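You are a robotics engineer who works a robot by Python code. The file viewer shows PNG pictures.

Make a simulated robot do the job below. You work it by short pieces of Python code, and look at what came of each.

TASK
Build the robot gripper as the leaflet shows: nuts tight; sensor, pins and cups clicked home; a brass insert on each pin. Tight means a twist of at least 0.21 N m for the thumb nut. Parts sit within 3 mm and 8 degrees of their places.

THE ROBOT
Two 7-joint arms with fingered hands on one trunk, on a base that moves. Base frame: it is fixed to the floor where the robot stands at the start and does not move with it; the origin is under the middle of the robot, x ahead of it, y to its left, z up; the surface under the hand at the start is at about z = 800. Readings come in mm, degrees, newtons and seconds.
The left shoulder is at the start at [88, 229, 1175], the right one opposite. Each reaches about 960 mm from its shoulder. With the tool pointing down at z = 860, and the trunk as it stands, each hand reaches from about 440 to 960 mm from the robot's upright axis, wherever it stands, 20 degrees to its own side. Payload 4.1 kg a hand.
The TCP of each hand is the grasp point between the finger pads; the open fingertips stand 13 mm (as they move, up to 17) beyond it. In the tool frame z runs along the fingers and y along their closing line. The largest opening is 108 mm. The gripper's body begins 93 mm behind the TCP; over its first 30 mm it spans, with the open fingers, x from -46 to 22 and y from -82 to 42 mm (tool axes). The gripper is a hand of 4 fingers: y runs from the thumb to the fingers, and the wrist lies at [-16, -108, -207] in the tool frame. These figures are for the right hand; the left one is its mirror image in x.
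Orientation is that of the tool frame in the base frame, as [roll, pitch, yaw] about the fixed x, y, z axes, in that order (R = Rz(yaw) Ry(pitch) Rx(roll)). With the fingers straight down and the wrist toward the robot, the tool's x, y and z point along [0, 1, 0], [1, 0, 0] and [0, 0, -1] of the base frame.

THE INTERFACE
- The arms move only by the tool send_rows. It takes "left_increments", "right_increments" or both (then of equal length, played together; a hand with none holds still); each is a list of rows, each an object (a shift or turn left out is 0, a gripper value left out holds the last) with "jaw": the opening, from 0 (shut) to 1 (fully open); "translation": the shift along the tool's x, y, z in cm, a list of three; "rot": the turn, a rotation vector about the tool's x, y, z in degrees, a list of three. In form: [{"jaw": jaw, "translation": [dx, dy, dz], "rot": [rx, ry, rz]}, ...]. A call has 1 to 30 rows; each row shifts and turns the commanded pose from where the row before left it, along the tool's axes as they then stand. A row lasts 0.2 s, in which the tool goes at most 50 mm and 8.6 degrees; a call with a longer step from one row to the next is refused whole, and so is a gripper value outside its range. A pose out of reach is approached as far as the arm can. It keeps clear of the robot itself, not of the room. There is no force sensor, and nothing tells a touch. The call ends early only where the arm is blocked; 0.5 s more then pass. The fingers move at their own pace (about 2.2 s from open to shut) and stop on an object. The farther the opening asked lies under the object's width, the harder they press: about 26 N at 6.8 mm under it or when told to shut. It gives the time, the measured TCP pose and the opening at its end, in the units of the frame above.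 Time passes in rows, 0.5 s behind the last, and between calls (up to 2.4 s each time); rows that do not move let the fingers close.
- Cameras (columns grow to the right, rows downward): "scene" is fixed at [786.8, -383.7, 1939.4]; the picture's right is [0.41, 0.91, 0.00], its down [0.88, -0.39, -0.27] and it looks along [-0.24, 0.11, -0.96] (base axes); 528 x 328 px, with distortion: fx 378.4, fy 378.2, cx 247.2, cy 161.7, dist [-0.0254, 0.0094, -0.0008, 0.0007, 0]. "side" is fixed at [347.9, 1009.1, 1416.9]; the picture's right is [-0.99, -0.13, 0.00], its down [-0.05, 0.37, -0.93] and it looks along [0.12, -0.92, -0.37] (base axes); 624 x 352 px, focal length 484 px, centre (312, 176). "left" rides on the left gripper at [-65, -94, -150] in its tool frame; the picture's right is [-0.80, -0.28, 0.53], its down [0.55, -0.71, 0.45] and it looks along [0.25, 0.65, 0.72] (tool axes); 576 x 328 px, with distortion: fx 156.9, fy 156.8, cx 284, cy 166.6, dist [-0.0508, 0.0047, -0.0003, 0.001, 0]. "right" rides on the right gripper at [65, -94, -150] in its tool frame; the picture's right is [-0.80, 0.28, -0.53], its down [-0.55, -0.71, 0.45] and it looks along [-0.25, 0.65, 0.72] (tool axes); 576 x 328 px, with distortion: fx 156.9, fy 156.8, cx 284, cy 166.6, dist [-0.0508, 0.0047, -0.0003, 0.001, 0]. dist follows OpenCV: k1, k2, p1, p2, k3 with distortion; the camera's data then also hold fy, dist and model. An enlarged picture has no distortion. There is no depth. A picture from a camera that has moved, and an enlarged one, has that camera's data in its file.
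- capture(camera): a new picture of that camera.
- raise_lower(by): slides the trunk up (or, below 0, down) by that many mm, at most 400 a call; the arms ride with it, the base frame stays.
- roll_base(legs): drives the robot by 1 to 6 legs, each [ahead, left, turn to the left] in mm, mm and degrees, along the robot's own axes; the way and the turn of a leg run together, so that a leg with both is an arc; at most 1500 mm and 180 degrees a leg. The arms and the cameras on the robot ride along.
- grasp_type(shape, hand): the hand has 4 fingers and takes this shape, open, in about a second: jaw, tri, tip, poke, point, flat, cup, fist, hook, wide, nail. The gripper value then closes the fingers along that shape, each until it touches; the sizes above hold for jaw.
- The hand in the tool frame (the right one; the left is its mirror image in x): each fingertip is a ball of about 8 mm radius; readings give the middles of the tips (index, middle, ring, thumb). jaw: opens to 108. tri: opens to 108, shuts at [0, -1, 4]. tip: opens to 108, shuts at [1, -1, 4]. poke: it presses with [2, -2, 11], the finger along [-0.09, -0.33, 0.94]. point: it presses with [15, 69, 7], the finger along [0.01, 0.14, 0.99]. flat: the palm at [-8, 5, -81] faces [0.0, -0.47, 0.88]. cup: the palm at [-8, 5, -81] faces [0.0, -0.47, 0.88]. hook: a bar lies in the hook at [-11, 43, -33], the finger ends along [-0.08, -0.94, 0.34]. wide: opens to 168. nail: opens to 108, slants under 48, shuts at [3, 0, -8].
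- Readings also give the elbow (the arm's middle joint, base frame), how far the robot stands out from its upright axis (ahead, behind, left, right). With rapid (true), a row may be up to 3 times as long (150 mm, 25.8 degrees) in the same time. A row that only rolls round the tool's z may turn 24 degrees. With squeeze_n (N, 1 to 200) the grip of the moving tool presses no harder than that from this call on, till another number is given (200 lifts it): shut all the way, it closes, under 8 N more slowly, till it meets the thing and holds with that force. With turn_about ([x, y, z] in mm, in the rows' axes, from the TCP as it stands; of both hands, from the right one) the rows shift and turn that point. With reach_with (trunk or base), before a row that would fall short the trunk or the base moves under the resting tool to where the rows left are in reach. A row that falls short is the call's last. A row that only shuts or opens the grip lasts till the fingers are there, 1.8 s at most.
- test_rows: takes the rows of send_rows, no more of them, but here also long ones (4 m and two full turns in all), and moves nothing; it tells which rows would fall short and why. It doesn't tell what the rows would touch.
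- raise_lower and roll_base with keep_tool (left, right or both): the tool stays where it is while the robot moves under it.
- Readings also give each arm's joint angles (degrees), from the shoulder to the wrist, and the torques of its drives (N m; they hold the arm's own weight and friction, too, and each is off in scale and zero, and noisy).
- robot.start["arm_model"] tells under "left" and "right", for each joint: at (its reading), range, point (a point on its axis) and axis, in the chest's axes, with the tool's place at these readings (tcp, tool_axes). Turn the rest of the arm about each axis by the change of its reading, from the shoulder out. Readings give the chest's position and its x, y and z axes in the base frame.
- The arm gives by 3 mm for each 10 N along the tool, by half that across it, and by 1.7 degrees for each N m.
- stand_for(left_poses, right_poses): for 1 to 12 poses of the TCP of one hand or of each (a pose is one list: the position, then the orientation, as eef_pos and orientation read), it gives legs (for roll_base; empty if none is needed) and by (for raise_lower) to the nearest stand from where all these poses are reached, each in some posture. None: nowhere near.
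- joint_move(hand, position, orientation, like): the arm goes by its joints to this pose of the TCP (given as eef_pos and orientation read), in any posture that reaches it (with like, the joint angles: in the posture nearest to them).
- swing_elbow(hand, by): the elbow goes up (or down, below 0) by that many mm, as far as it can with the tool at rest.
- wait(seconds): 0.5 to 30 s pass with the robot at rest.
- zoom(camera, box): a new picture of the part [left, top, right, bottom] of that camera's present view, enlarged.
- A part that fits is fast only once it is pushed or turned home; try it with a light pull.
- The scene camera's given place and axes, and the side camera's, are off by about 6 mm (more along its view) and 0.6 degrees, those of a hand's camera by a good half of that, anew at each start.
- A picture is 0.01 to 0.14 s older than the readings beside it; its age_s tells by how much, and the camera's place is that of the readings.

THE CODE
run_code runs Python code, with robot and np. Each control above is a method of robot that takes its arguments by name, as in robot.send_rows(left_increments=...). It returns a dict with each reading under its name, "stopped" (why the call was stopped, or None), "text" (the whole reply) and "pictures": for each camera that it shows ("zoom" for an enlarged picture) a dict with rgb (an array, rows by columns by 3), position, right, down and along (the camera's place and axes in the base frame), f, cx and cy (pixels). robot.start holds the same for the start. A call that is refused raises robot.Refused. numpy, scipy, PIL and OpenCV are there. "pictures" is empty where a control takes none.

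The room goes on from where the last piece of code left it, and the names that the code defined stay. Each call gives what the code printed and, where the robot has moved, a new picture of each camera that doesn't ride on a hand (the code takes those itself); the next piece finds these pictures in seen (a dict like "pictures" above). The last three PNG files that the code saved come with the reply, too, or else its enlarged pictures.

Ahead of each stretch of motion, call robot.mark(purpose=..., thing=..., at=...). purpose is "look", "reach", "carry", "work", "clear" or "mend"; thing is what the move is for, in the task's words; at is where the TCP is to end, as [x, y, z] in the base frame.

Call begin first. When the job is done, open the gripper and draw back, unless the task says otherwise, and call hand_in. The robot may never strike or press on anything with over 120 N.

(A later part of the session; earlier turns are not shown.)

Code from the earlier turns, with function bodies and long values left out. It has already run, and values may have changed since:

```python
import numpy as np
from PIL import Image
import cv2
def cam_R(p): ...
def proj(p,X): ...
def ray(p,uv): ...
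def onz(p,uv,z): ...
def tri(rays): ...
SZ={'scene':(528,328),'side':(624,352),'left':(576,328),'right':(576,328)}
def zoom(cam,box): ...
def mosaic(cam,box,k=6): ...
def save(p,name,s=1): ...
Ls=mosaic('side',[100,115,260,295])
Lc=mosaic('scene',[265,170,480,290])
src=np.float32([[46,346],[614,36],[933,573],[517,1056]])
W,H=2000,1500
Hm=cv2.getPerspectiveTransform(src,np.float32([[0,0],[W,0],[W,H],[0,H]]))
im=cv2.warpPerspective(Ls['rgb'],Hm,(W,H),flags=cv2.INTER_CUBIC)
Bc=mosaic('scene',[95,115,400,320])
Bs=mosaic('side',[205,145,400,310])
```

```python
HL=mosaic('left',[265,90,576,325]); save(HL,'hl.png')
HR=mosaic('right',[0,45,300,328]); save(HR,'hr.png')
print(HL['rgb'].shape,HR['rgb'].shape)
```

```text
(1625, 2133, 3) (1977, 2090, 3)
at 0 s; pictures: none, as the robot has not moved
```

View /workdir/runs/start0/hl.png

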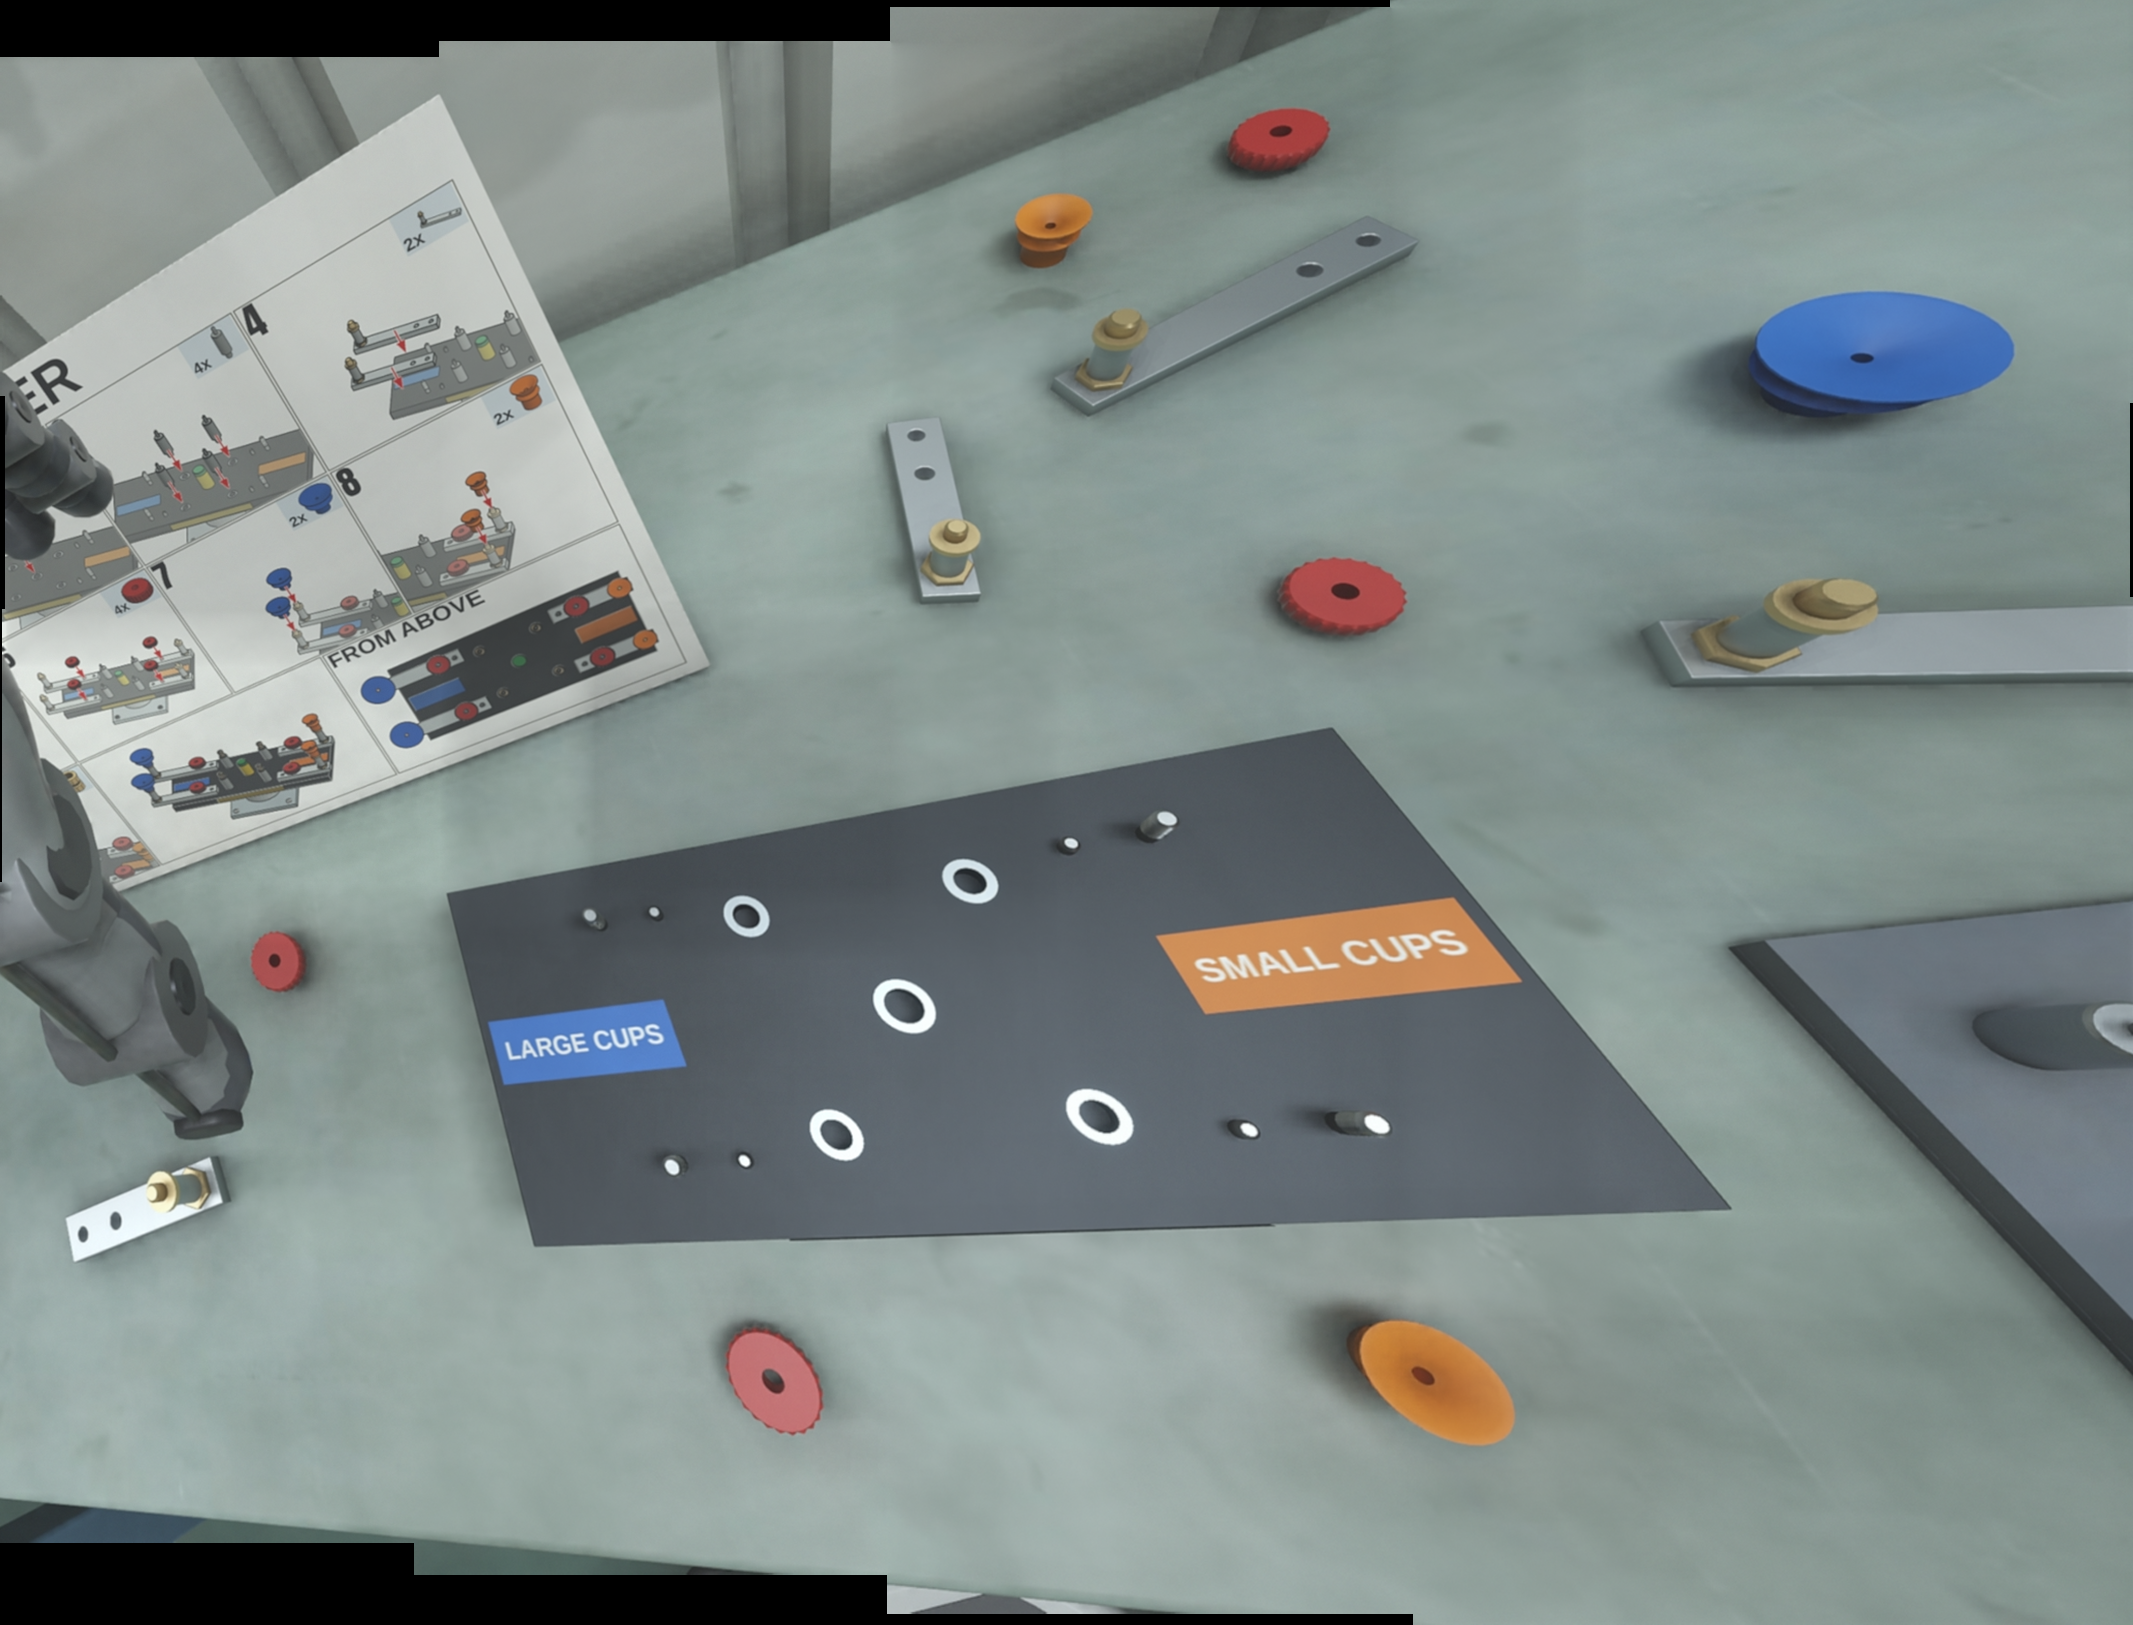

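View /workdir/runs/start0/hr.png

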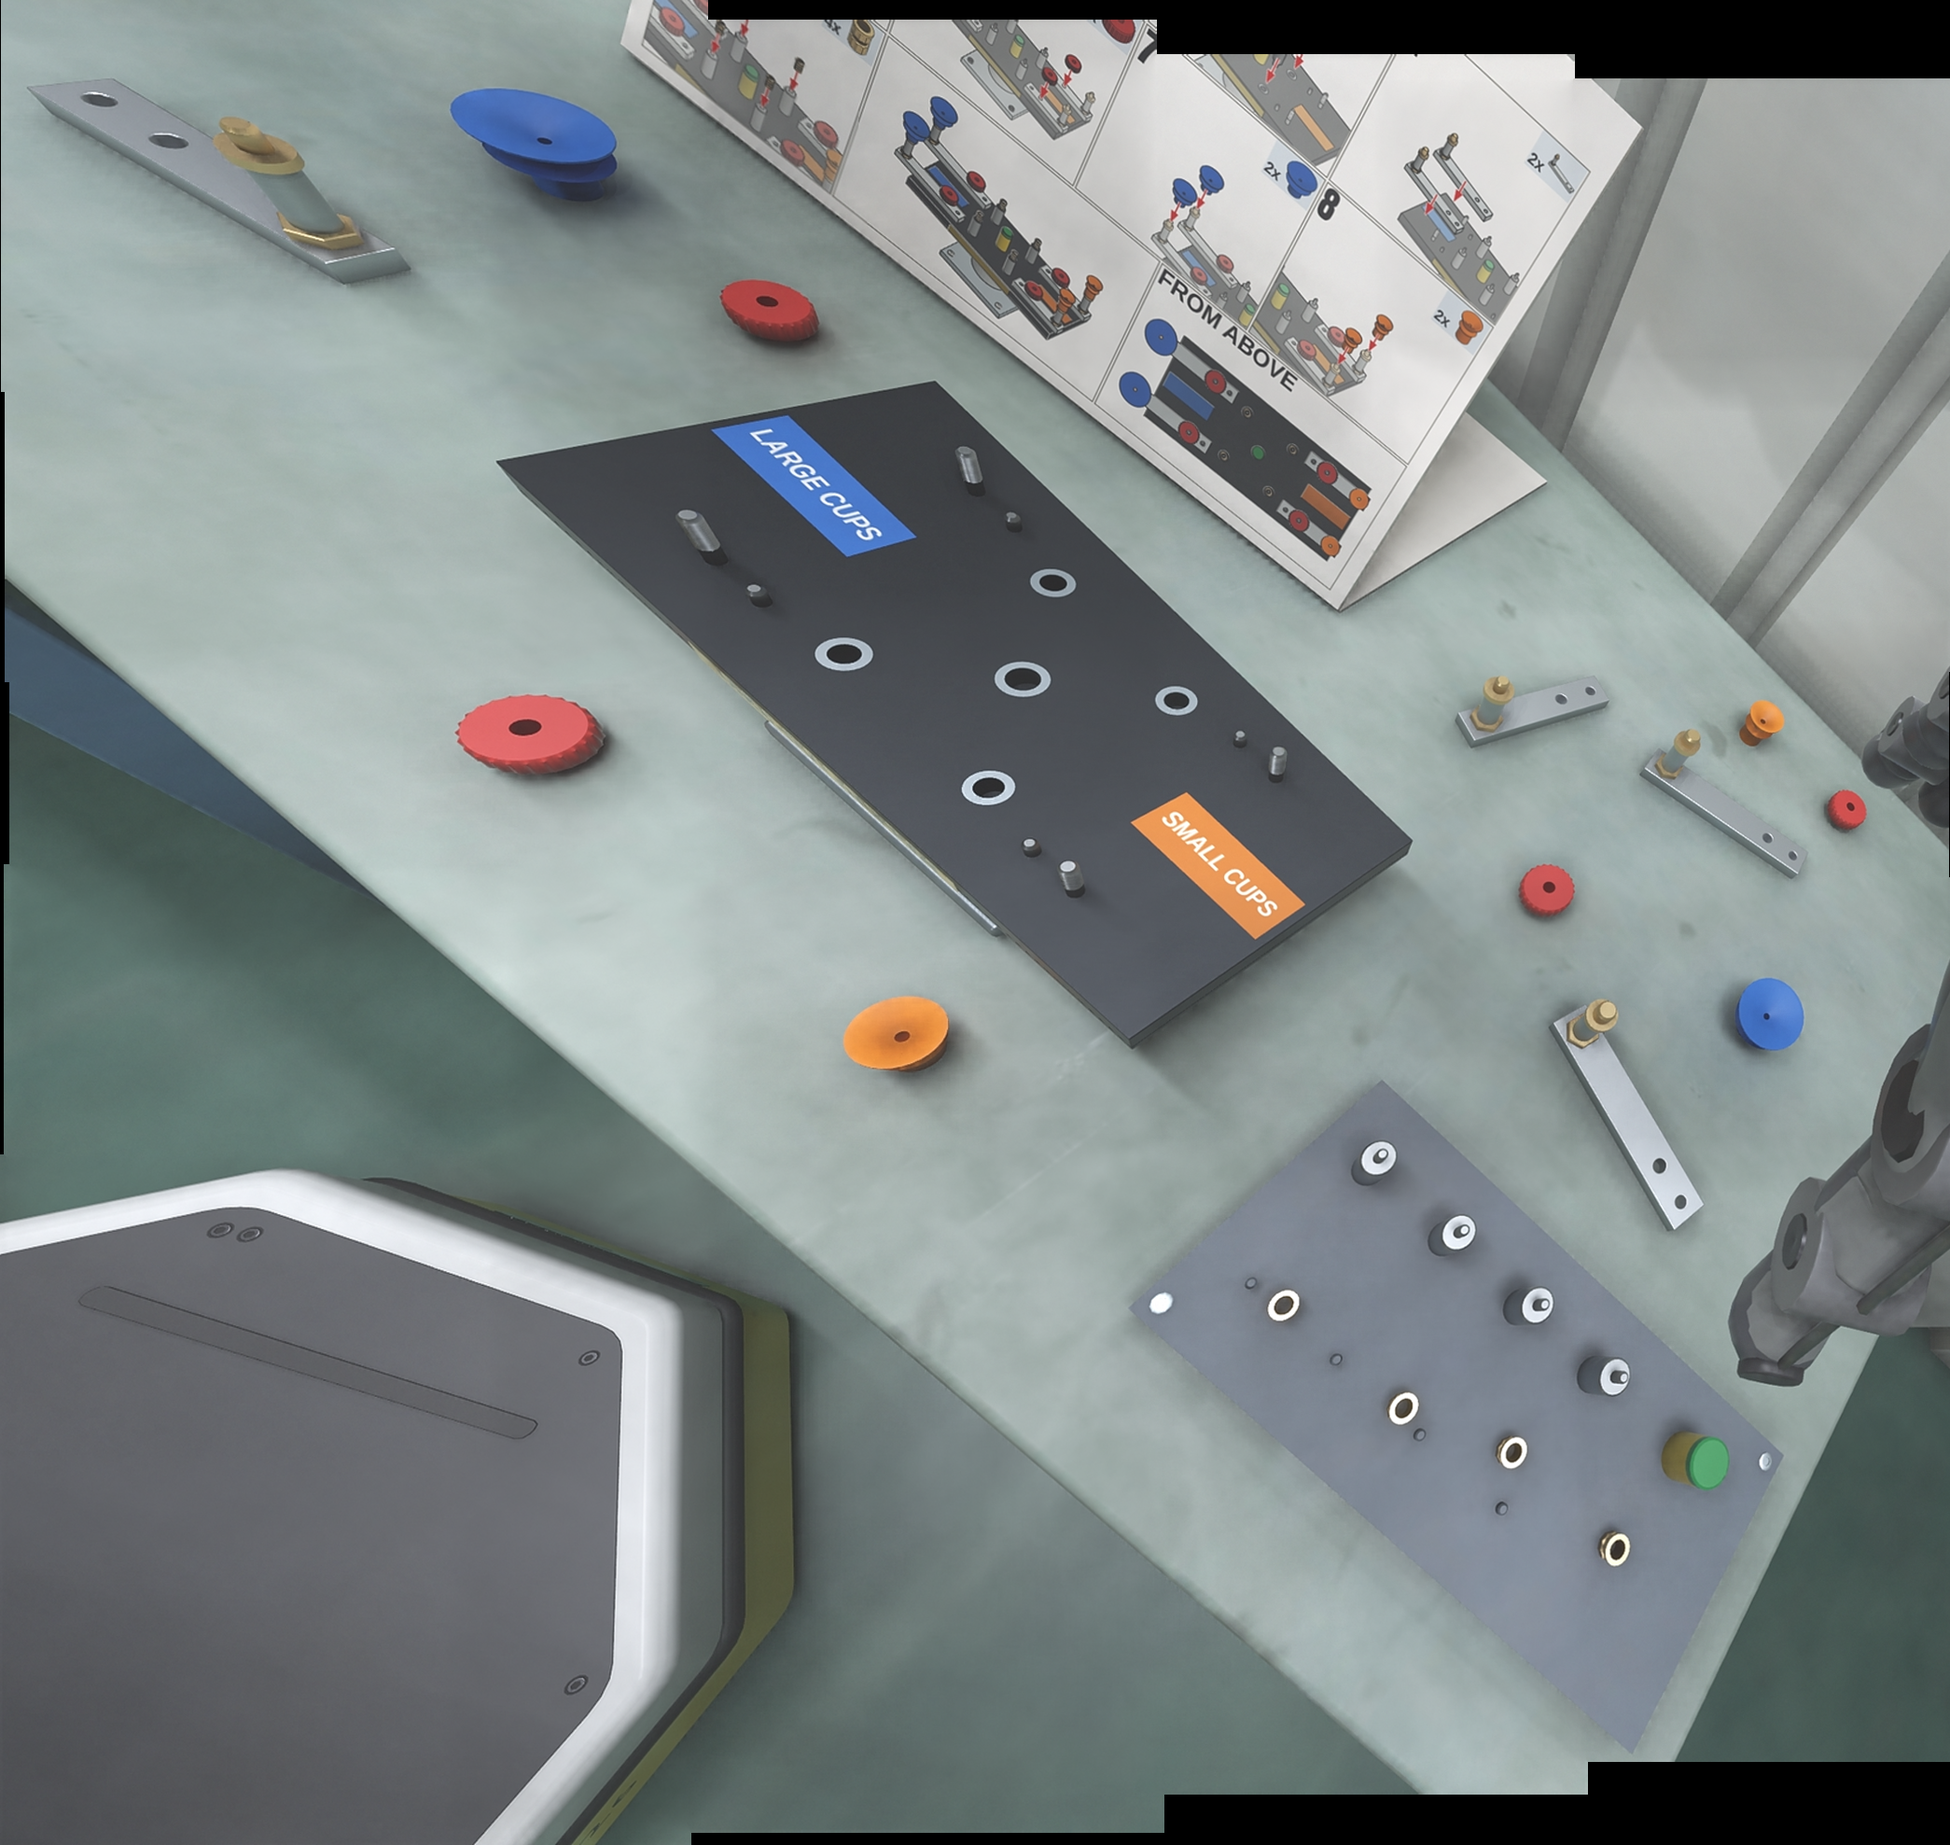

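```python
from scipy.spatial.transform import Rotation as Rot
from scipy.optimize import least_squares
k=2090/1983
O={'Bc':dict(hC=(1020.5,299),hBN=(1078,222),hON=(940,242.5),hBF=(1102.5,356),hOF=(962,377),
 sBN=(1181,183),sBF=(1212,340),sON=(836,234),sOF=(860,392),dBN=(1135.5,200),dBF=(1165.5,354),dON=(880,237),dOF=(904,393.5),
 cBN=(1280,142),cBF=(1329,378),cON=(719,223),cOF=(752,464),n1=(1140,114),n2=(1517,361),n3=(672,611),n4=(522,1069),
 L1a=(331,526),L1b=(372,531),L1t=(516,535),L2a=(524.5,928),L2b=(566,911),L2t=(714,846),S1a=(864,827.5),S1b=(870,784),S1t=(882,673),
 S2a=(1708,125.5),S2b=(1673,139.5),b1=(395,722),b2=(1688,298.5),o1=(832,164.5),o2=(702,1024),
 p1=(544,313),p2=(455,327),sen=(165,374),i1=(512,235),i2=(393,255),tA=(574,191),tB=(113,439)),
 'Bs':dict(hC=(599.5,312.5),hBN=(640.5,352.5),hON=(695.5,296),hBF=(501,329.5),hOF=(561.5,274.5),
 sBN=(607,350),sBF=(441,322),sON=(744,215),sOF=(592,192),cBN=(604,463),cBF=(341,414),cON=(823,226),cOF=(597,192),
 n1=(750,535),n2=(233,645),n4=(294,132),L1a=(762,164),L1b=(742,175),L2a=(384,159.5),L2b=(375.5,172.5),S1a=(278,268.5),S1b=(306,278),S2a=(326,895.5),S2b=(340.5,861.5),
 b2=(150.5,759),p1=(828,178),p2=(854.5,150),p3=(879.5,124),p4=(903.5,100),sen=(931.5,84),i1=(930,234),i2=(960.5,194),i3=(962,164),i4=(991.5,131),tA=(952,282),S2t=(369,685),S1t=(373.5,225),L2t=(337,150),L1t=(658,142)),
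 'HL':dict(hC=(904.5,1006),hBN=(836.5,1135),hON=(1099,1116.5),hBF=(746.5,916),hOF=(970,881),
 sBN=(672,1166.5),sBF=(590,915),sON=(1376,1124),sOF=(1167,819),dBN=(744.5,1161),dBF=(654,912),dON=(1249,1129.5),dOF=(1071,843),
 cBN=(534,1246),cBF=(447,893),cON=(1731,1209),cOF=(1332,728),n1=(773,1381),n2=(274.5,960.5),n3=(1345,591),n4=(1281,131),
 L1t=(1849,594),L2a=(1368,240),L2b=(1309.5,270),L2t=(1126,318),S1a=(916,435.5),S1b=(924.5,473),S1t=(957,527),S2a=(83,1234),S2b=(115.5,1221),S2t=(153,1193),
 b1=(1862,358),o1=(1423,1376),o2=(1050.5,225.5)),
 'HR':{n:(u*k,v*k) for n,(u,v) in dict(hC=(1039.5,690.5),hBN=(858,664.5),hON=(1005,800.5),hBF=(1071,592.5),hOF=(1196,712),
 sBN=(699,524),sBF=(981,458),sON=(1086,881),sOF=(1300,764),dBN=(766.5,598),dBF=(1029,524),dON=(1047,858),dOF=(1261,747),
 cBN=(505,469),cBF=(951,387),cON=(1149,1058),cOF=(1436,855),n1=(534,739.5),n2=(780,306),n3=(1575,902),n4=(1881.5,820),
 L1a=(1708.5,1222),L1b=(1687,1185),L1t=(1634,1026),L2a=(1822.5,870),L2b=(1797,852),S1a=(1617,702.5),S1b=(1587.5,710.5),S2a=(100,101),S2b=(170,143),S2t=(238,126),
 b1=(1796,1033),b2=(554,143),o1=(917.5,1053.5),o2=(1792,734),p1=(1406,1173),p2=(1489,1250),p3=(1570,1326),p4=(1650,1400),sen=(1738,1487),
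 i1=(1305,1327),i2=(1427,1432),i3=(1539,1476),i4=(1644,1575),tA=(1181,1324),tB=(1795,1486)).items()}}
V={'Bc':Bc,'Bs':Bs,'HL':HL,'HR':HR}
def adj(p,d):
    q=dict(p); R=Rot.from_rotvec(np.radians(d[3:])).as_matrix()
    Rm=cam_R(p); U,_,Vt=np.linalg.svd(Rm); Rm=U@Vt
    Rn=R@Rm
    q['position']=np.array(p['position'])+d[:3]@Rm; q['right'],q['down'],q['along']=Rn; return q
names=sorted({n for o in O.values() for n in o}); names=[n for n in names if sum(n in o for o in O.values())>1]
X0=np.array([tri([ray(V[c],O[c][n]) for c in V if n in O[c]])[0] for n in names])
sig={'Bc':[4,4,8,.4,.4,.4],'Bs':[4,4,8,.4,.4,.4],'HL':[2.5,2.5,4,.25,.25,.25],'HR':[2.5,2.5,4,.25,.25,.25]}
def res(x,ret=False):
    D=x[:24].reshape(4,6); X=dict(zip(names,x[24:].reshape(-1,3))); r=[];out={}
    for c,d in zip(V,D):
        q=adj(V[c],d); ns=[n for n in O[c] if n in X]
        e=proj(q,np.array([X[n] for n in ns]))-np.array([O[c][n] for n in ns]); r+=list(e.ravel()/0.7); r+=list(d/sig[c]); out[c]=dict(zip(ns,e))
    for g in (['hC','hBN','hON','hBF','hOF','cBN','cBF','cON','cOF'],['n1','n2','n3','n4'],['L1a','L1b','L2a','L2b','S1a','S1b','S2a','S2b']):
        z=np.array([X[n][2] for n in g]); r+=list((z-z.mean())/0.2)
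    return (D,X,out) if ret else np.array(r)
s=least_squares(res,np.r_[np.zeros(24),X0.ravel()],loss='soft_l1')
D,X,out=res(s.x,True)
np.set_printoptions(precision=2,suppress=True,linewidth=160)
print(D)
for n in names: print(n,X[n],{c:round(float(np.linalg.norm(out[c][n])),1) for c in V if n in out[c]})
```

```text
[[ 0.15 -6.86 -4.41 -0.8   0.29  0.15]
 [-0.28 -0.02 -3.02 -0.34 -0.15 -0.07]
 [ 2.03 -0.56 -0.76  0.27 -0.26  0.09]
 [-0.56 -1.27  2.92  0.07  0.12 -0.17]]
L1a [ 472.42 -576.82  808.89] {'Bc': 0.4, 'Bs': 1.2, 'HR': 0.5}
L1b [ 483.19 -558.59  808.83] {'Bc': 0.5, 'Bs': 0.3, 'HR': 0.3}
L1t [ 523.92 -489.01  853.26] {'Bc': 2.2, 'Bs': 0.8, 'HL': 0.8, 'HR': 0.5}
L2a [ 695.01 -557.37  808.87] {'Bc': 0.4, 'Bs': 0.2, 'HL': 0.2, 'HR': 0.2}
L2b [ 695.82 -536.24  808.87] {'Bc': 0.5, 'Bs': 0.2, 'HL': 0.4, 'HR': 0.2}
L2t [ 699.17 -456.29  852.23] {'Bc': 0.7, 'Bs': 0.5, 'HL': 0.6}
S1a [ 717.81 -388.98  808.84] {'Bc': 0.4, 'Bs': 0.4, 'HL': 0.3, 'HR': 0.4}
S1b [ 699.96 -378.13  808.87] {'Bc': 0.4, 'Bs': 0.3, 'HL': 0.1, 'HR': 0.1}
S1t [ 657.16 -352.43  851.74] {'Bc': 0.8, 'Bs': 1.2, 'HL': 0.1}
S2a [565.33 165.69 808.88] {'Bc': 0.1, 'Bs': 0.2, 'HL': 0.1, 'HR': 0.1}
S2b [564.7  144.75 808.87] {'Bc': 0.2, 'Bs': 0.3, 'HL': 0.3, 'HR': 0.3}
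S2t [563.19  94.73 852.45] {'Bs': 0.7, 'HL': 1.0, 'HR': 0.6}
b1 [ 579.66 -578.79  819.99] {'Bc': 0.5, 'HL': 0.1, 'HR': 0.2}
b2 [646.34 104.05 819.89] {'Bc': 0.5, 'Bs': 0.1, 'HR': 0.2}
cBF [616.58 -96.54 868.97] {'Bc': 0.4, 'Bs': 1.2, 'HL': 0.2, 'HR': 0.1}
cBN [497.09 -64.16 868.88] {'Bc': 0.8, 'Bs': 0.6, 'HL': 0.4, 'HR': 0.4}
cOF [ 542.37 -370.5   868.92] {'Bc': 0.4, 'Bs': 0.7, 'HL': 0.3, 'HR': 0.4}
cON [ 423.   -338.45  868.77] {'Bc': 0.4, 'Bs': 0.5, 'HL': 0.4, 'HR': 1.9}
dBF [ 575.24 -165.87  876.8 ] {'Bc': 0.4, 'HL': 0.4, 'HR': 0.6}
dBN [ 497.77 -145.05  877.15] {'Bc': 0.9, 'HL': 0.3, 'HR': 0.2}
dOF [ 541.77 -289.79  876.69] {'Bc': 0.0, 'HL': 0.2, 'HR': 0.2}
dON [ 464.3  -268.95  876.45] {'Bc': 0.4, 'HL': 0.2, 'HR': 0.2}
hBF [ 562.29 -192.93  869.01] {'Bc': 0.6, 'Bs': 0.2, 'HL': 0.2, 'HR': 0.4}
hBN [ 495.18 -174.74  869.13] {'Bc': 0.8, 'Bs': 0.3, 'HL': 0.0, 'HR': 0.4}
hC [ 519.62 -217.35  869.03] {'Bc': 0.4, 'Bs': 0.3, 'HL': 0.2, 'HR': 0.2}
hOF [ 544.13 -259.94  869.05] {'Bc': 0.4, 'Bs': 0.1, 'HL': 0.3, 'HR': 0.4}
hON [ 477.15 -241.8   869.07] {'Bc': 0.8, 'Bs': 0.3, 'HL': 0.1, 'HR': 0.4}
i1 [ 371.31 -436.96  826.62] {'Bc': 0.3, 'Bs': 0.3, 'HR': 0.2}
i2 [ 356.22 -497.05  826.77] {'Bc': 1.0, 'Bs': 0.3, 'HR': 0.2}
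i3 [ 356.37 -545.23  826.47] {'Bs': 0.2, 'HR': 0.1}
i4 [ 340.07 -602.36  826.32] {'Bs': 0.2, 'HR': 0.1}
n1 [ 438.99 -108.86  814.93] {'Bc': 0.3, 'Bs': 0.2, 'HL': 0.2, 'HR': 0.0}
n2 [639.25   9.99 814.89] {'Bc': 0.3, 'Bs': 0.3, 'HL': 0.3, 'HR': 0.3}
n3 [ 583.24 -434.74  814.93] {'Bc': 0.4, 'HL': 0.2, 'HR': 0.1}
n4 [ 754.58 -580.55  814.94] {'Bc': 0.1, 'Bs': 0.2, 'HL': 0.2, 'HR': 0.2}
o1 [ 400.89 -270.02  820.08] {'Bc': 0.3, 'HL': 0.1, 'HR': 0.2}
o2 [ 770.23 -494.78  819.91] {'Bc': 0.2, 'HL': 0.4, 'HR': 0.5}
p1 [ 426.67 -436.11  856.52] {'Bc': 1.3, 'Bs': 0.3, 'HR': 0.4}
p2 [ 414.94 -479.67  856.62] {'Bc': 2.7, 'Bs': 0.5, 'HR': 0.5}
p3 [ 402.9  -523.15  856.7 ] {'Bs': 0.4, 'HR': 0.2}
p4 [ 391.22 -566.77  856.06] {'Bs': 0.3, 'HR': 0.1}
sBF [ 580.78 -145.49  892.73] {'Bc': 0.4, 'Bs': 0.1, 'HL': 0.2, 'HR': 0.2}
sBN [ 503.32 -124.63  892.81] {'Bc': 0.3, 'Bs': 0.7, 'HL': 0.3, 'HR': 0.6}
sOF [ 536.18 -310.07  892.74] {'Bc': 0.1, 'Bs': 0.4, 'HL': 0.2, 'HR': 0.4}
sON [ 458.88 -289.21  892.57] {'Bc': 0.5, 'Bs': 0.3, 'HL': 0.1, 'HR': 0.6}
sen [ 376.8  -620.24  847.63] {'Bc': 0.5, 'Bs': 0.4, 'HR': 0.3}
tA [ 358.45 -399.2   815.58] {'Bc': 1.0, 'Bs': 0.8, 'HR': 0.8}
tB [ 386.87 -662.42  815.34] {'Bc': 0.0, 'HR': 0.0}
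at 0 s; pictures: none, as the robot has not moved
```

```python
VC={c:adj(V[c],d) for c,d in zip(V,D)}
P0={n:v.copy() for n,v in X.items()}
def crop(p,c,w,h,s=4):
    u,v=(proj(p,c) if len(c)==3 else c); M=np.float32([[s,0,w*s/2-u*s],[0,s,h*s/2-v*s]])
    return cv2.warpAffine(p['rgb'],M,(int(w*s),int(h*s)),flags=cv2.INTER_CUBIC)
def gam(im,g=0.7): return (255*(im/255.)**g).astype(np.uint8)
a=crop(VC['Bs'],(910,175),260,220,4); b=crop(VC['Bs'],(540,350),260,220,4)
save(gam(np.hstack([a,b])),'a.png')
a=crop(VC['Bs'],(250,740),340,260,3); b=crop(VC['Bs'],(810,460),340,260,3)
save(gam(np.hstack([a,b])),'b.png')
Hs=mosaic('side',[215,10,375,115]); save(gam(Hs['rgb']),'c.png',1.5)
```

```text
at 0 s; pictures: c.png
```

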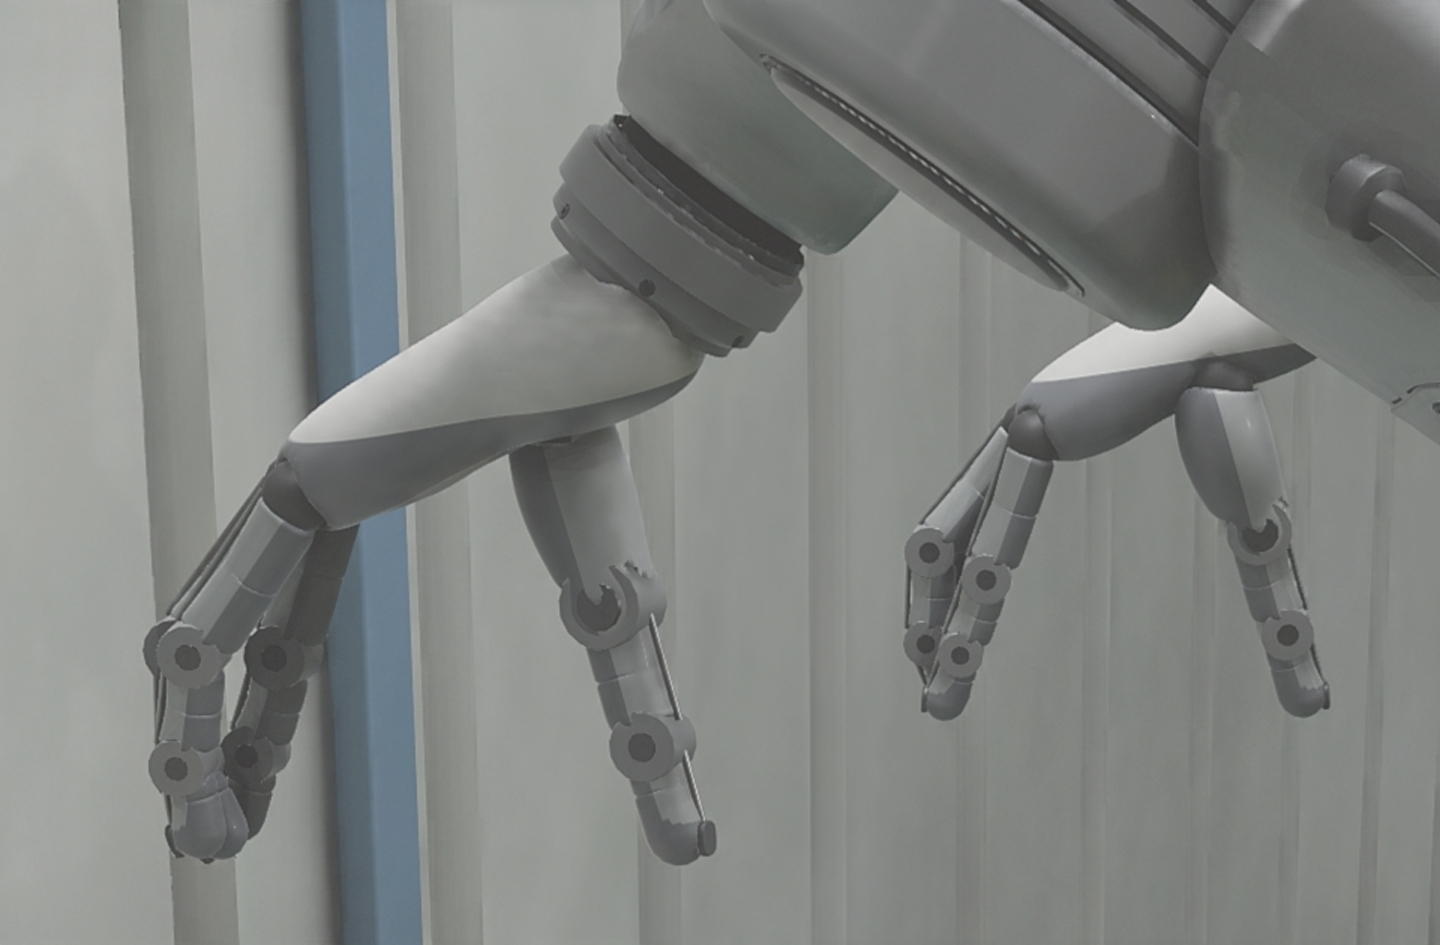

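View /workdir/runs/start0/a.png

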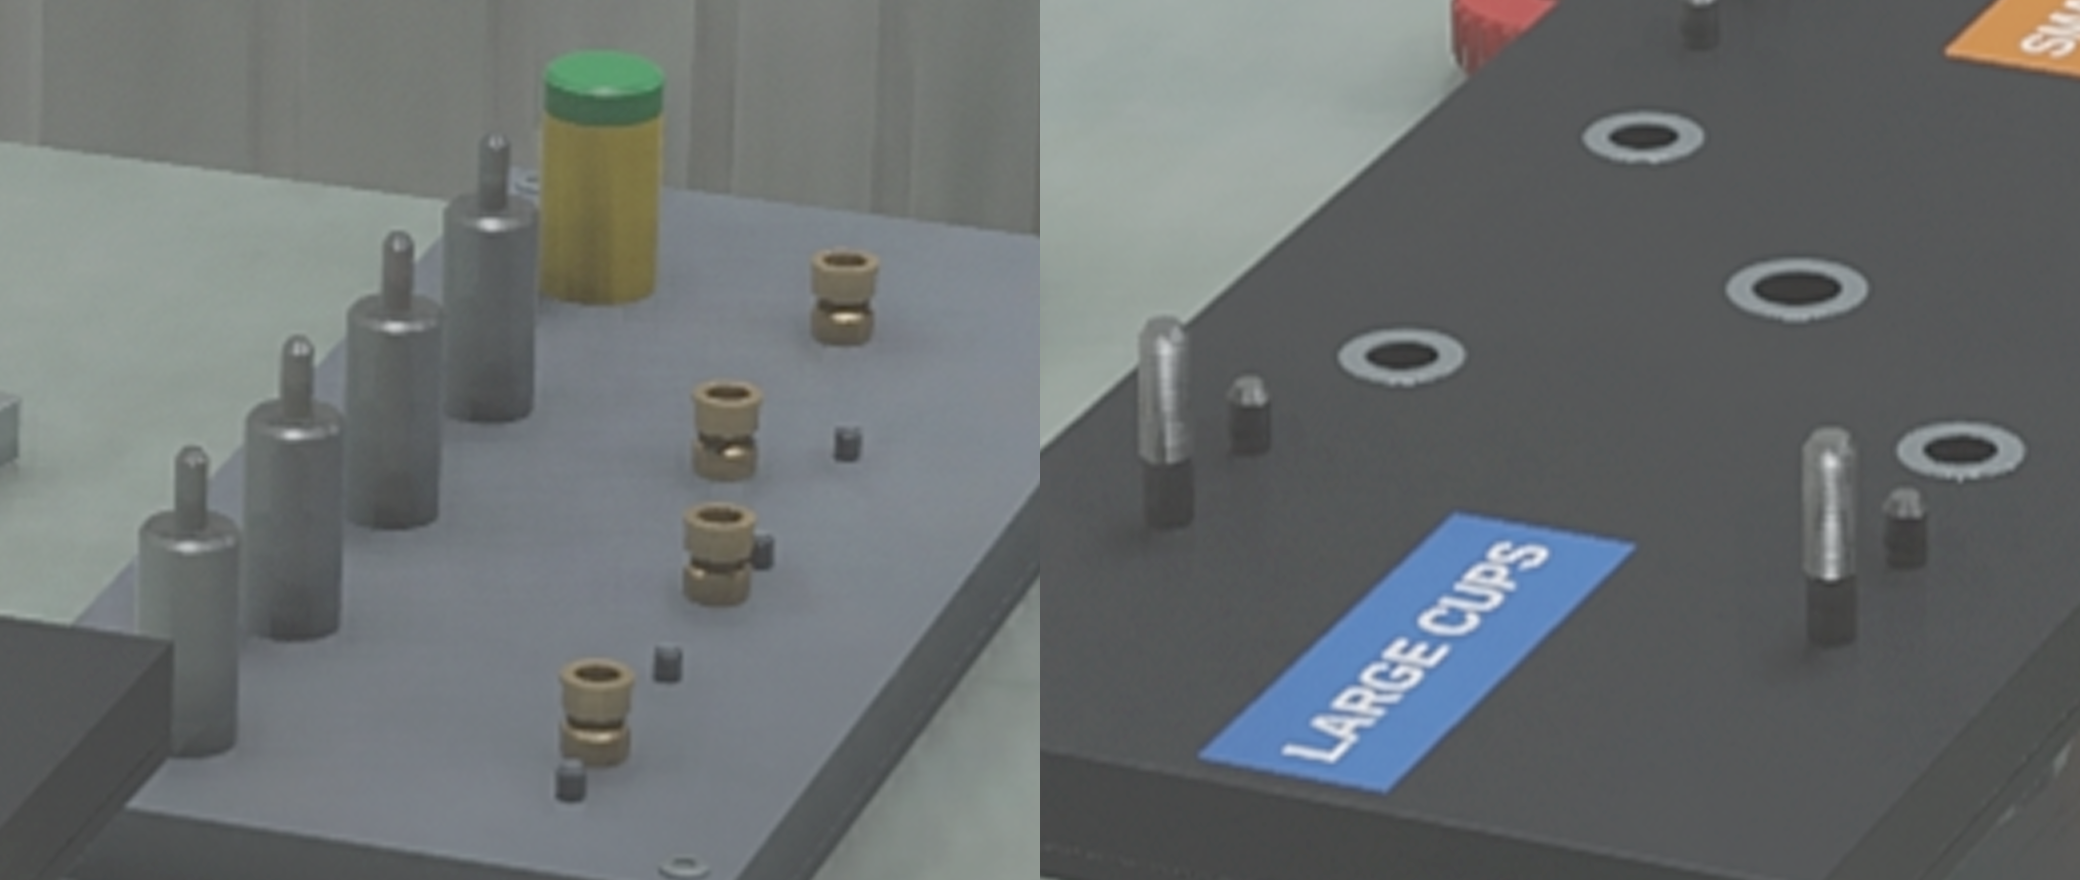

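View /workdir/runs/start0/b.png

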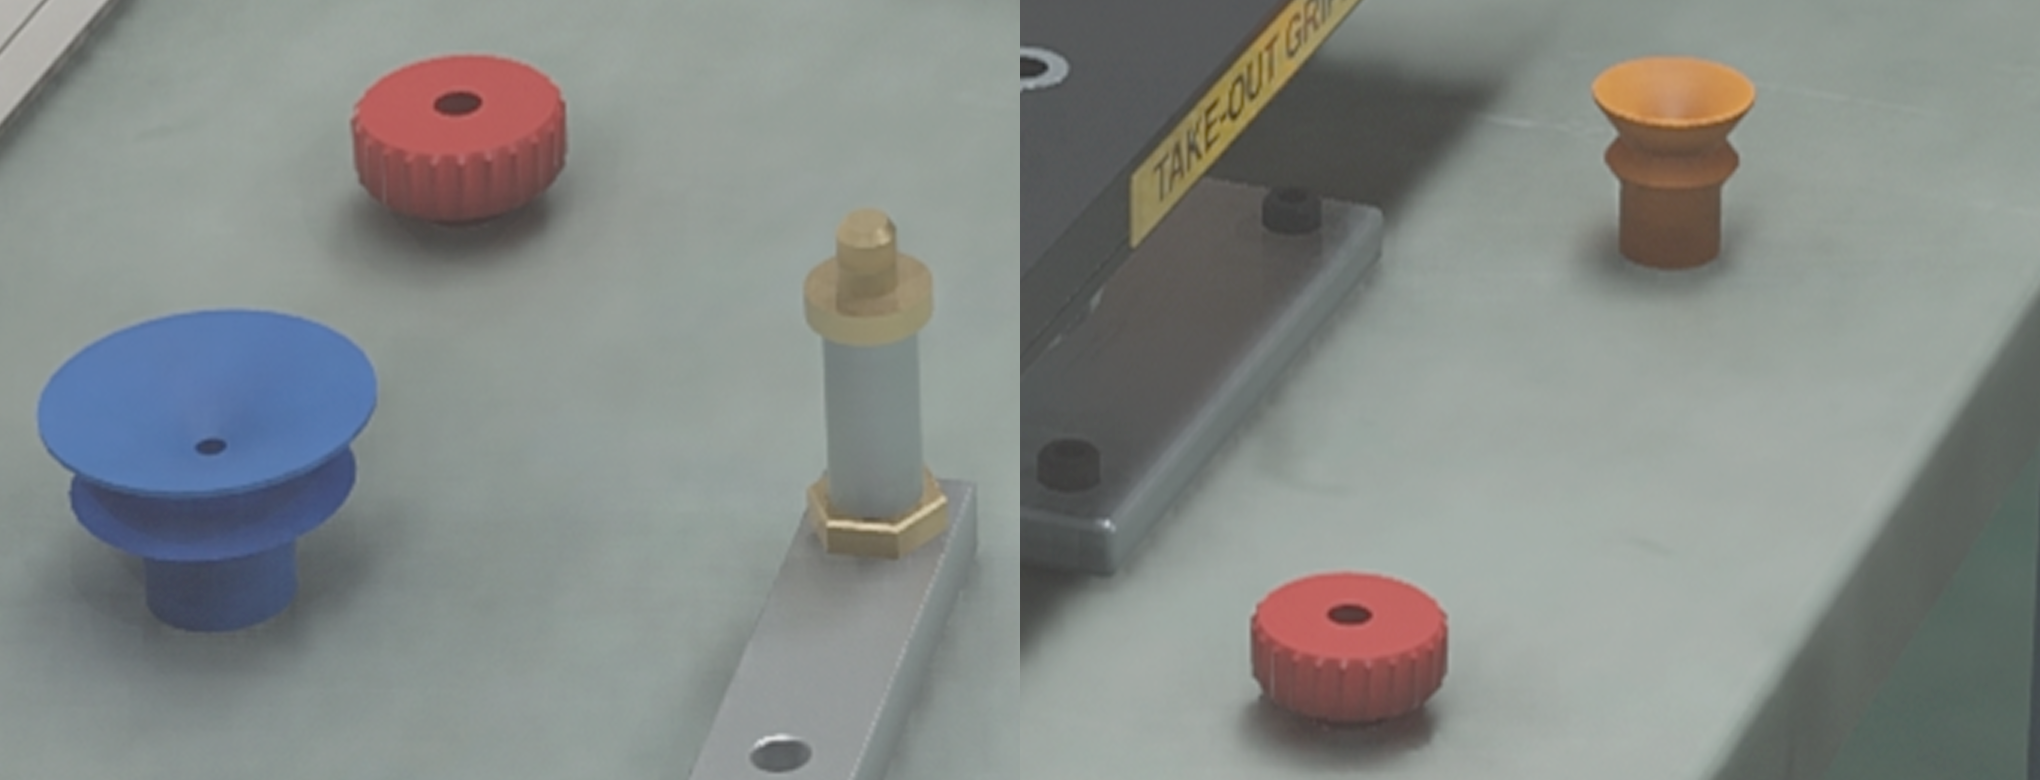

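```python
def plane_img(p,c,e1,e2,w,h,s):
    c=np.asarray(c,float); a=(np.arange(int(w*s))+.5)/s-w/2; b=(np.arange(int(h*s))+.5)/s-h/2
    G=c+a[None,:,None]*np.asarray(e1)+b[:,None,None]*np.asarray(e2)
    uv=proj(p,G).astype(np.float32)
    return cv2.remap(p['rgb'],uv[...,0],uv[...,1],cv2.INTER_CUBIC)
def elev(p,c,w=50,h=60,s=8,g=0.7,grid=True):
    c=np.asarray(c,float); d=c-p['position']; e1=np.cross(d,[0,0,1.]); e1/=np.linalg.norm(e1)
    im=gam(plane_img(p,c,e1,[0,0,-1.],w,h,s),g).copy()
    if grid:
        for z in range(int(c[2]-h/2),int(c[2]+h/2)+1):
            v=int(round((c[2]+h/2-z)*s)); L=14 if z%5==0 else 6
            cv2.line(im,(0,v),(L,v),(255,255,0),1)
            if z%5==0: cv2.putText(im,str(z),(16,v+4),0,0.4,(255,255,0),1); cv2.line(im,(int(w*s/2)-4,v),(int(w*s/2)+4,v),(255,255,0),1)
        for x in range(-int(w/2),int(w/2)+1):
            u=int(round((x+w/2)*s)); cv2.line(im,(u,im.shape[0]-1),(u,im.shape[0]-(14 if x%5==0 else 6)),(255,255,0),1)
            if x%5==0: cv2.putText(im,str(x),(u-8,im.shape[0]-18),0,0.4,(255,255,0),1)
    return im
S=VC['Bs']
r1=np.hstack([elev(S,[*P0[n][:2],z],50,65) for n,z in (('sen',832),('p2',835),('i3',825),('sBN',880))])
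r2=np.hstack([elev(S,[*P0[n][:2],z],50,65) for n,z in (('n1',815),('b2',815),('o1',815),('S2t',826))])
save(np.vstack([r1,r2]),'a.png')
```

```text
at 0 s; pictures: a.png
```

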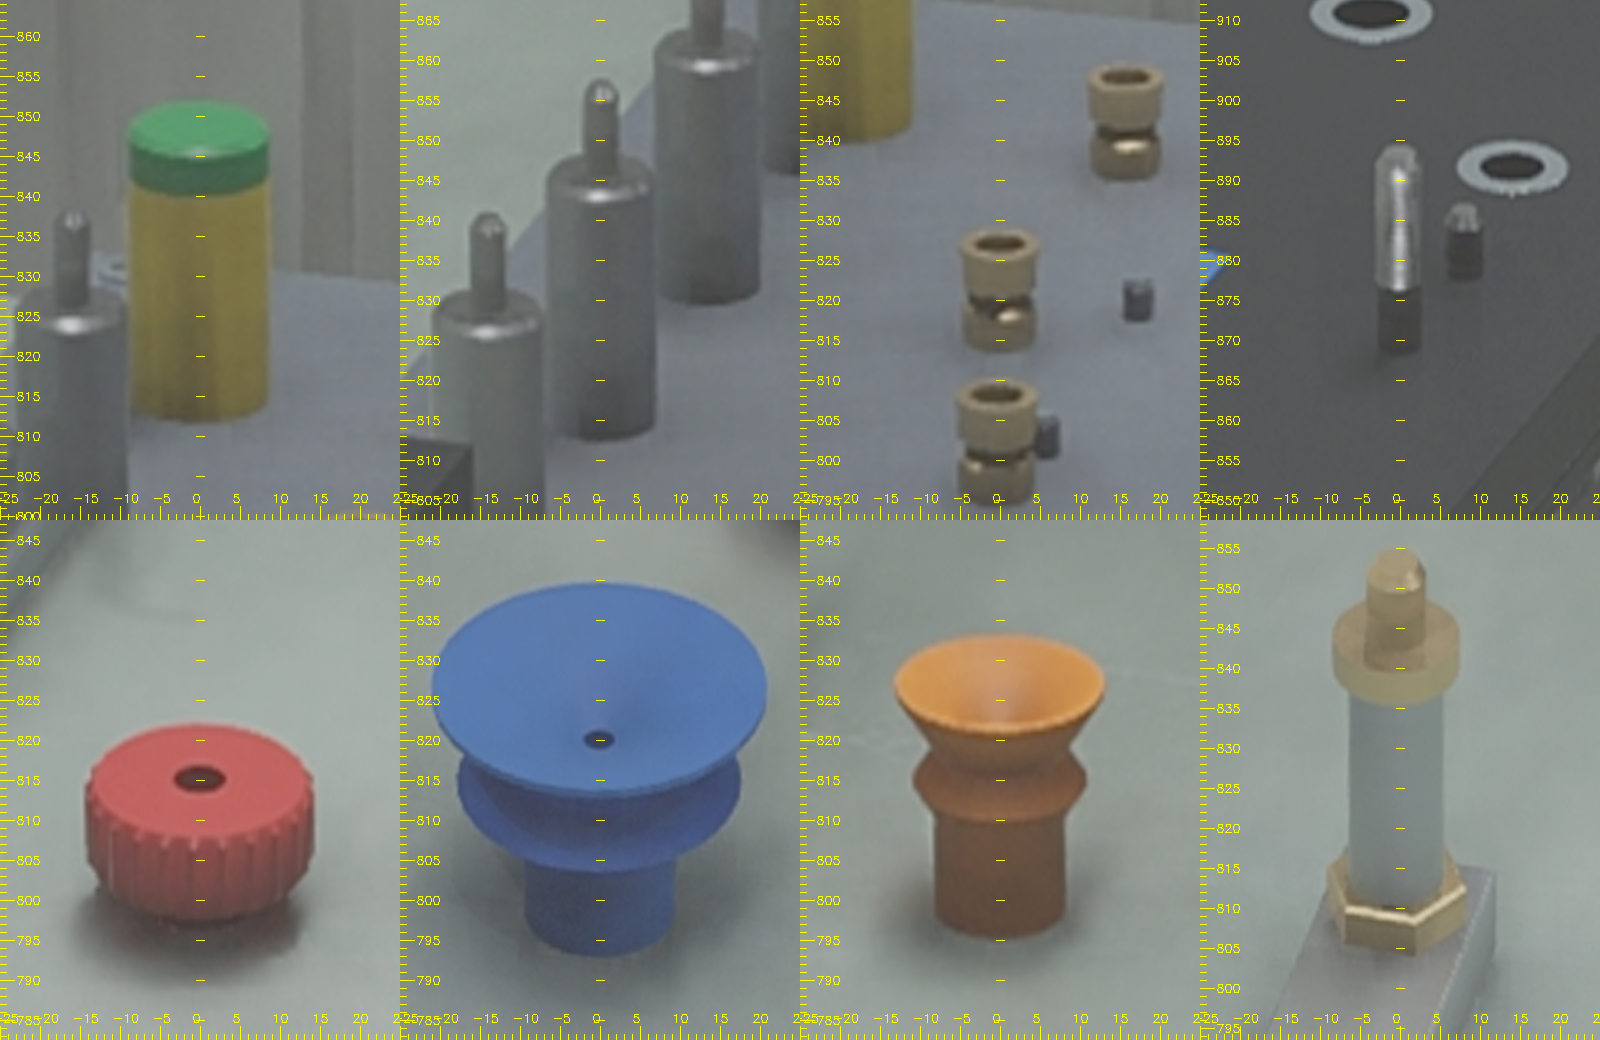

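```python
AM=robot.start['arm_model']
def Rh(h,tilt=None):
    R=Rot.from_euler('xyz',[180,0,h+90],degrees=True).as_matrix()
    return R
def rpy(R): return Rot.from_matrix(R).as_euler('xyz',degrees=True)
def Rof(o): return Rot.from_euler('xyz',o,degrees=True).as_matrix()
def heading(R): return np.degrees(np.arctan2(R[1,1],R[0,1]))
def fk(hand,q,st=None,full=False):
    m=AM[hand]; st=st or robot.start
    R=np.eye(3); t=np.zeros(3); pts=[]; axs=[]
    for a,p,ax,qq in zip(m['at'],m['point'],m['axis'],q):
        ax=np.array(ax)/np.linalg.norm(ax); p=np.array(p)
        pts.append(R@p+t); axs.append(R@ax)
        Rj=Rot.from_rotvec(ax*np.radians(qq-a)).as_matrix()
        t=R@(p-Rj@p)+t; R=R@Rj
    C=np.array(st['chest axes']).T; c=np.array(st['chest position'])
    pos=C@(R@np.array(m['tcp'])+t)+c; Rt=C@R@np.array(m['tool_axes']).T
    if full: return pos,Rt,[C@p+c for p in pts],[C@a for a in axs]
    return pos,Rt
def ik(hand,pos,R,q0,st=None,n=60):
    q=np.array(q0,float); rg=np.array(AM[hand]['range'])
    for i in range(n):
        p,Rt,pts,axs=fk(hand,q,st,True)
        e=np.r_[(pos-p)/300,Rot.from_matrix(R@Rt.T).as_rotvec()]
        if np.linalg.norm(e)<1e-3: break
        J=np.array([np.r_[np.cross(a,p-pt)/300,a] for a,pt in zip(axs,pts)]).T
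        mid=rg.mean(1); half=(rg[:,1]-rg[:,0])/2; u=(q-mid)/half
        Wt=1/(1+20*np.maximum(np.abs(u)-0.7,0)**2*10)
        Ji=(Wt[:,None]*J.T)@np.linalg.inv(J@(Wt[:,None]*J.T)+1e-4*np.eye(6))
        dq=Ji@e+(np.eye(7)-Ji@J)@(-0.1*u**5)
        s_=np.abs(dq).max(); dq*=min(1,0.25/s_)
        q=np.clip(q+np.degrees(dq),rg[:,0]+2,rg[:,1]-2)
    return q,np.linalg.norm(e)
for h in ('left','right'): print(fk(h,robot.start[h+'_joint angles'])[0],robot.start[h+'_eef_pos'])
def scan(hand,pos,h0):
    q0,e=ik(hand,np.array(pos),Rh(h0),robot.start[hand+'_joint angles'],n=150)
    if e>0.01: return None,q0
    lim=[]
    for sg in (-1,1):
        q=q0;h=h0
        while abs(h-h0)<200:
            q2,e=ik(hand,np.array(pos),Rh(h+sg*10),q)
            if e>0.01: break
            q=q2;h+=sg*10
        lim.append(h)
    return lim,q0.round()
for n,z in [('sen',840),('p1',840),('i1',825),('i4',825),('hC',900),('sBN',890),('sBF',890),('sON',890),('sOF',890),('L1b',810),('L2b',810),('S1b',810),('n1',810),('n2',810),('n4',810),('o1',820),('o2',820),('S2b',810),('b2',820)]:
    print(n,'R',*scan('right',[*P0[n][:2],z],-15 if P0[n][1]<-50 else 30),' L',*(scan('left',[*P0[n][:2],z],-15) if P0[n][1]>-400 else ()))
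```

```text
[ 592.75 -101.88 1167.91] [598.4, -105.8, 1166.0]
[ 441.58 -483.27 1132.76] [445.8, -486.6, 1130.7]
sen R [-135, 185] [-21.  46.  34. 125.  49. -81.  15.]  L
p1 R [-15, 75] [-18.  84. -11. 142.  27. -64.  77.]  L
i1 R None [-47.43 105.12  -4.15 142.     3.89 -47.69 107.68]  L
i4 R [-125, 185] [-25.  41.  36. 130.  48. -81.  13.]  L
hC R None [ 57.22  66.42 -69.84 142.    37.39 -95.25 103.58]  L [-65, 95] [ 111.   10.  -96.   85. -110.   62.  -86.]
sBN R None [  85.96   54.5  -100.61  142.     42.01  -90.98  129.07]  L [-65, 185] [ 109.   21.  -98.  103. -117.   63.  -78.]
sBF R [-115, 185] [ 64.  53. -73. 131.  39. -96. 104.]  L [-55, 105] [ 105.   20.  -98.   87. -113.   58.  -93.]
sON R None [  19.66   62.05  -32.81  142.     29.07 -104.46   80.9 ]  L [-75, 45] [ 114.   -2.  -95.   79. -107.   65.  -81.]
sOF R [-85, 185] [ 31.  68. -40. 139.  35. -91.  81.]  L [-65, 25] [ 110.   -4.  -95.   62. -105.   61.  -97.]
L1b R [-125, 185] [-11.  57.   8. 120.  40. -71.  34.]  L
L2b R [-135, 65] [ 29.  60. -26.  87.  43. -63.  39.]  L
S1b R [-155, 115] [ 36.  55. -40. 100.  33. -73.  60.]  L None [  89.87  -21.    -23.66    4.   -161.24   49.71 -139.23]
n1 R None [  75.4    45.36 -108.53  142.     28.13 -100.26  138.88]  L [-195, 185] [ 105.   14. -104.  111. -128.   68.  -61.]
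n2 R [-110, 220] [ 54.  31. -64. 106.  34. -71.  51.]  L [-45, 185] [  93.   36. -102.   92. -124.   48.  -99.]
n4 R [-95, 25] [ 41.  55. -30.  65.  49. -57.  26.]  L
o1 R None [   0.76  -14.48   -2.75  142.    -23.7  -108.3    -2.12]  L [-85, 45] [ 111.   -7.  -98.   86. -115.   67.  -67.]
o2 R [-105, 45] [ 43.  53. -36.  74.  43. -62.  39.]  L
S2b R [-100, 200] [ 61.  17. -74. 104.  28. -79.  67.]  L [-95, 185] [  89.   57. -103.  114. -135.   49.  -96.]
b2 R [-100, 140] [ 62.  20. -68.  96.  34. -71.  56.]  L [-35, 185] [  91.   49. -102.   96. -123.   43. -108.]
at 0 s; pictures: none, as the robot has not moved
```

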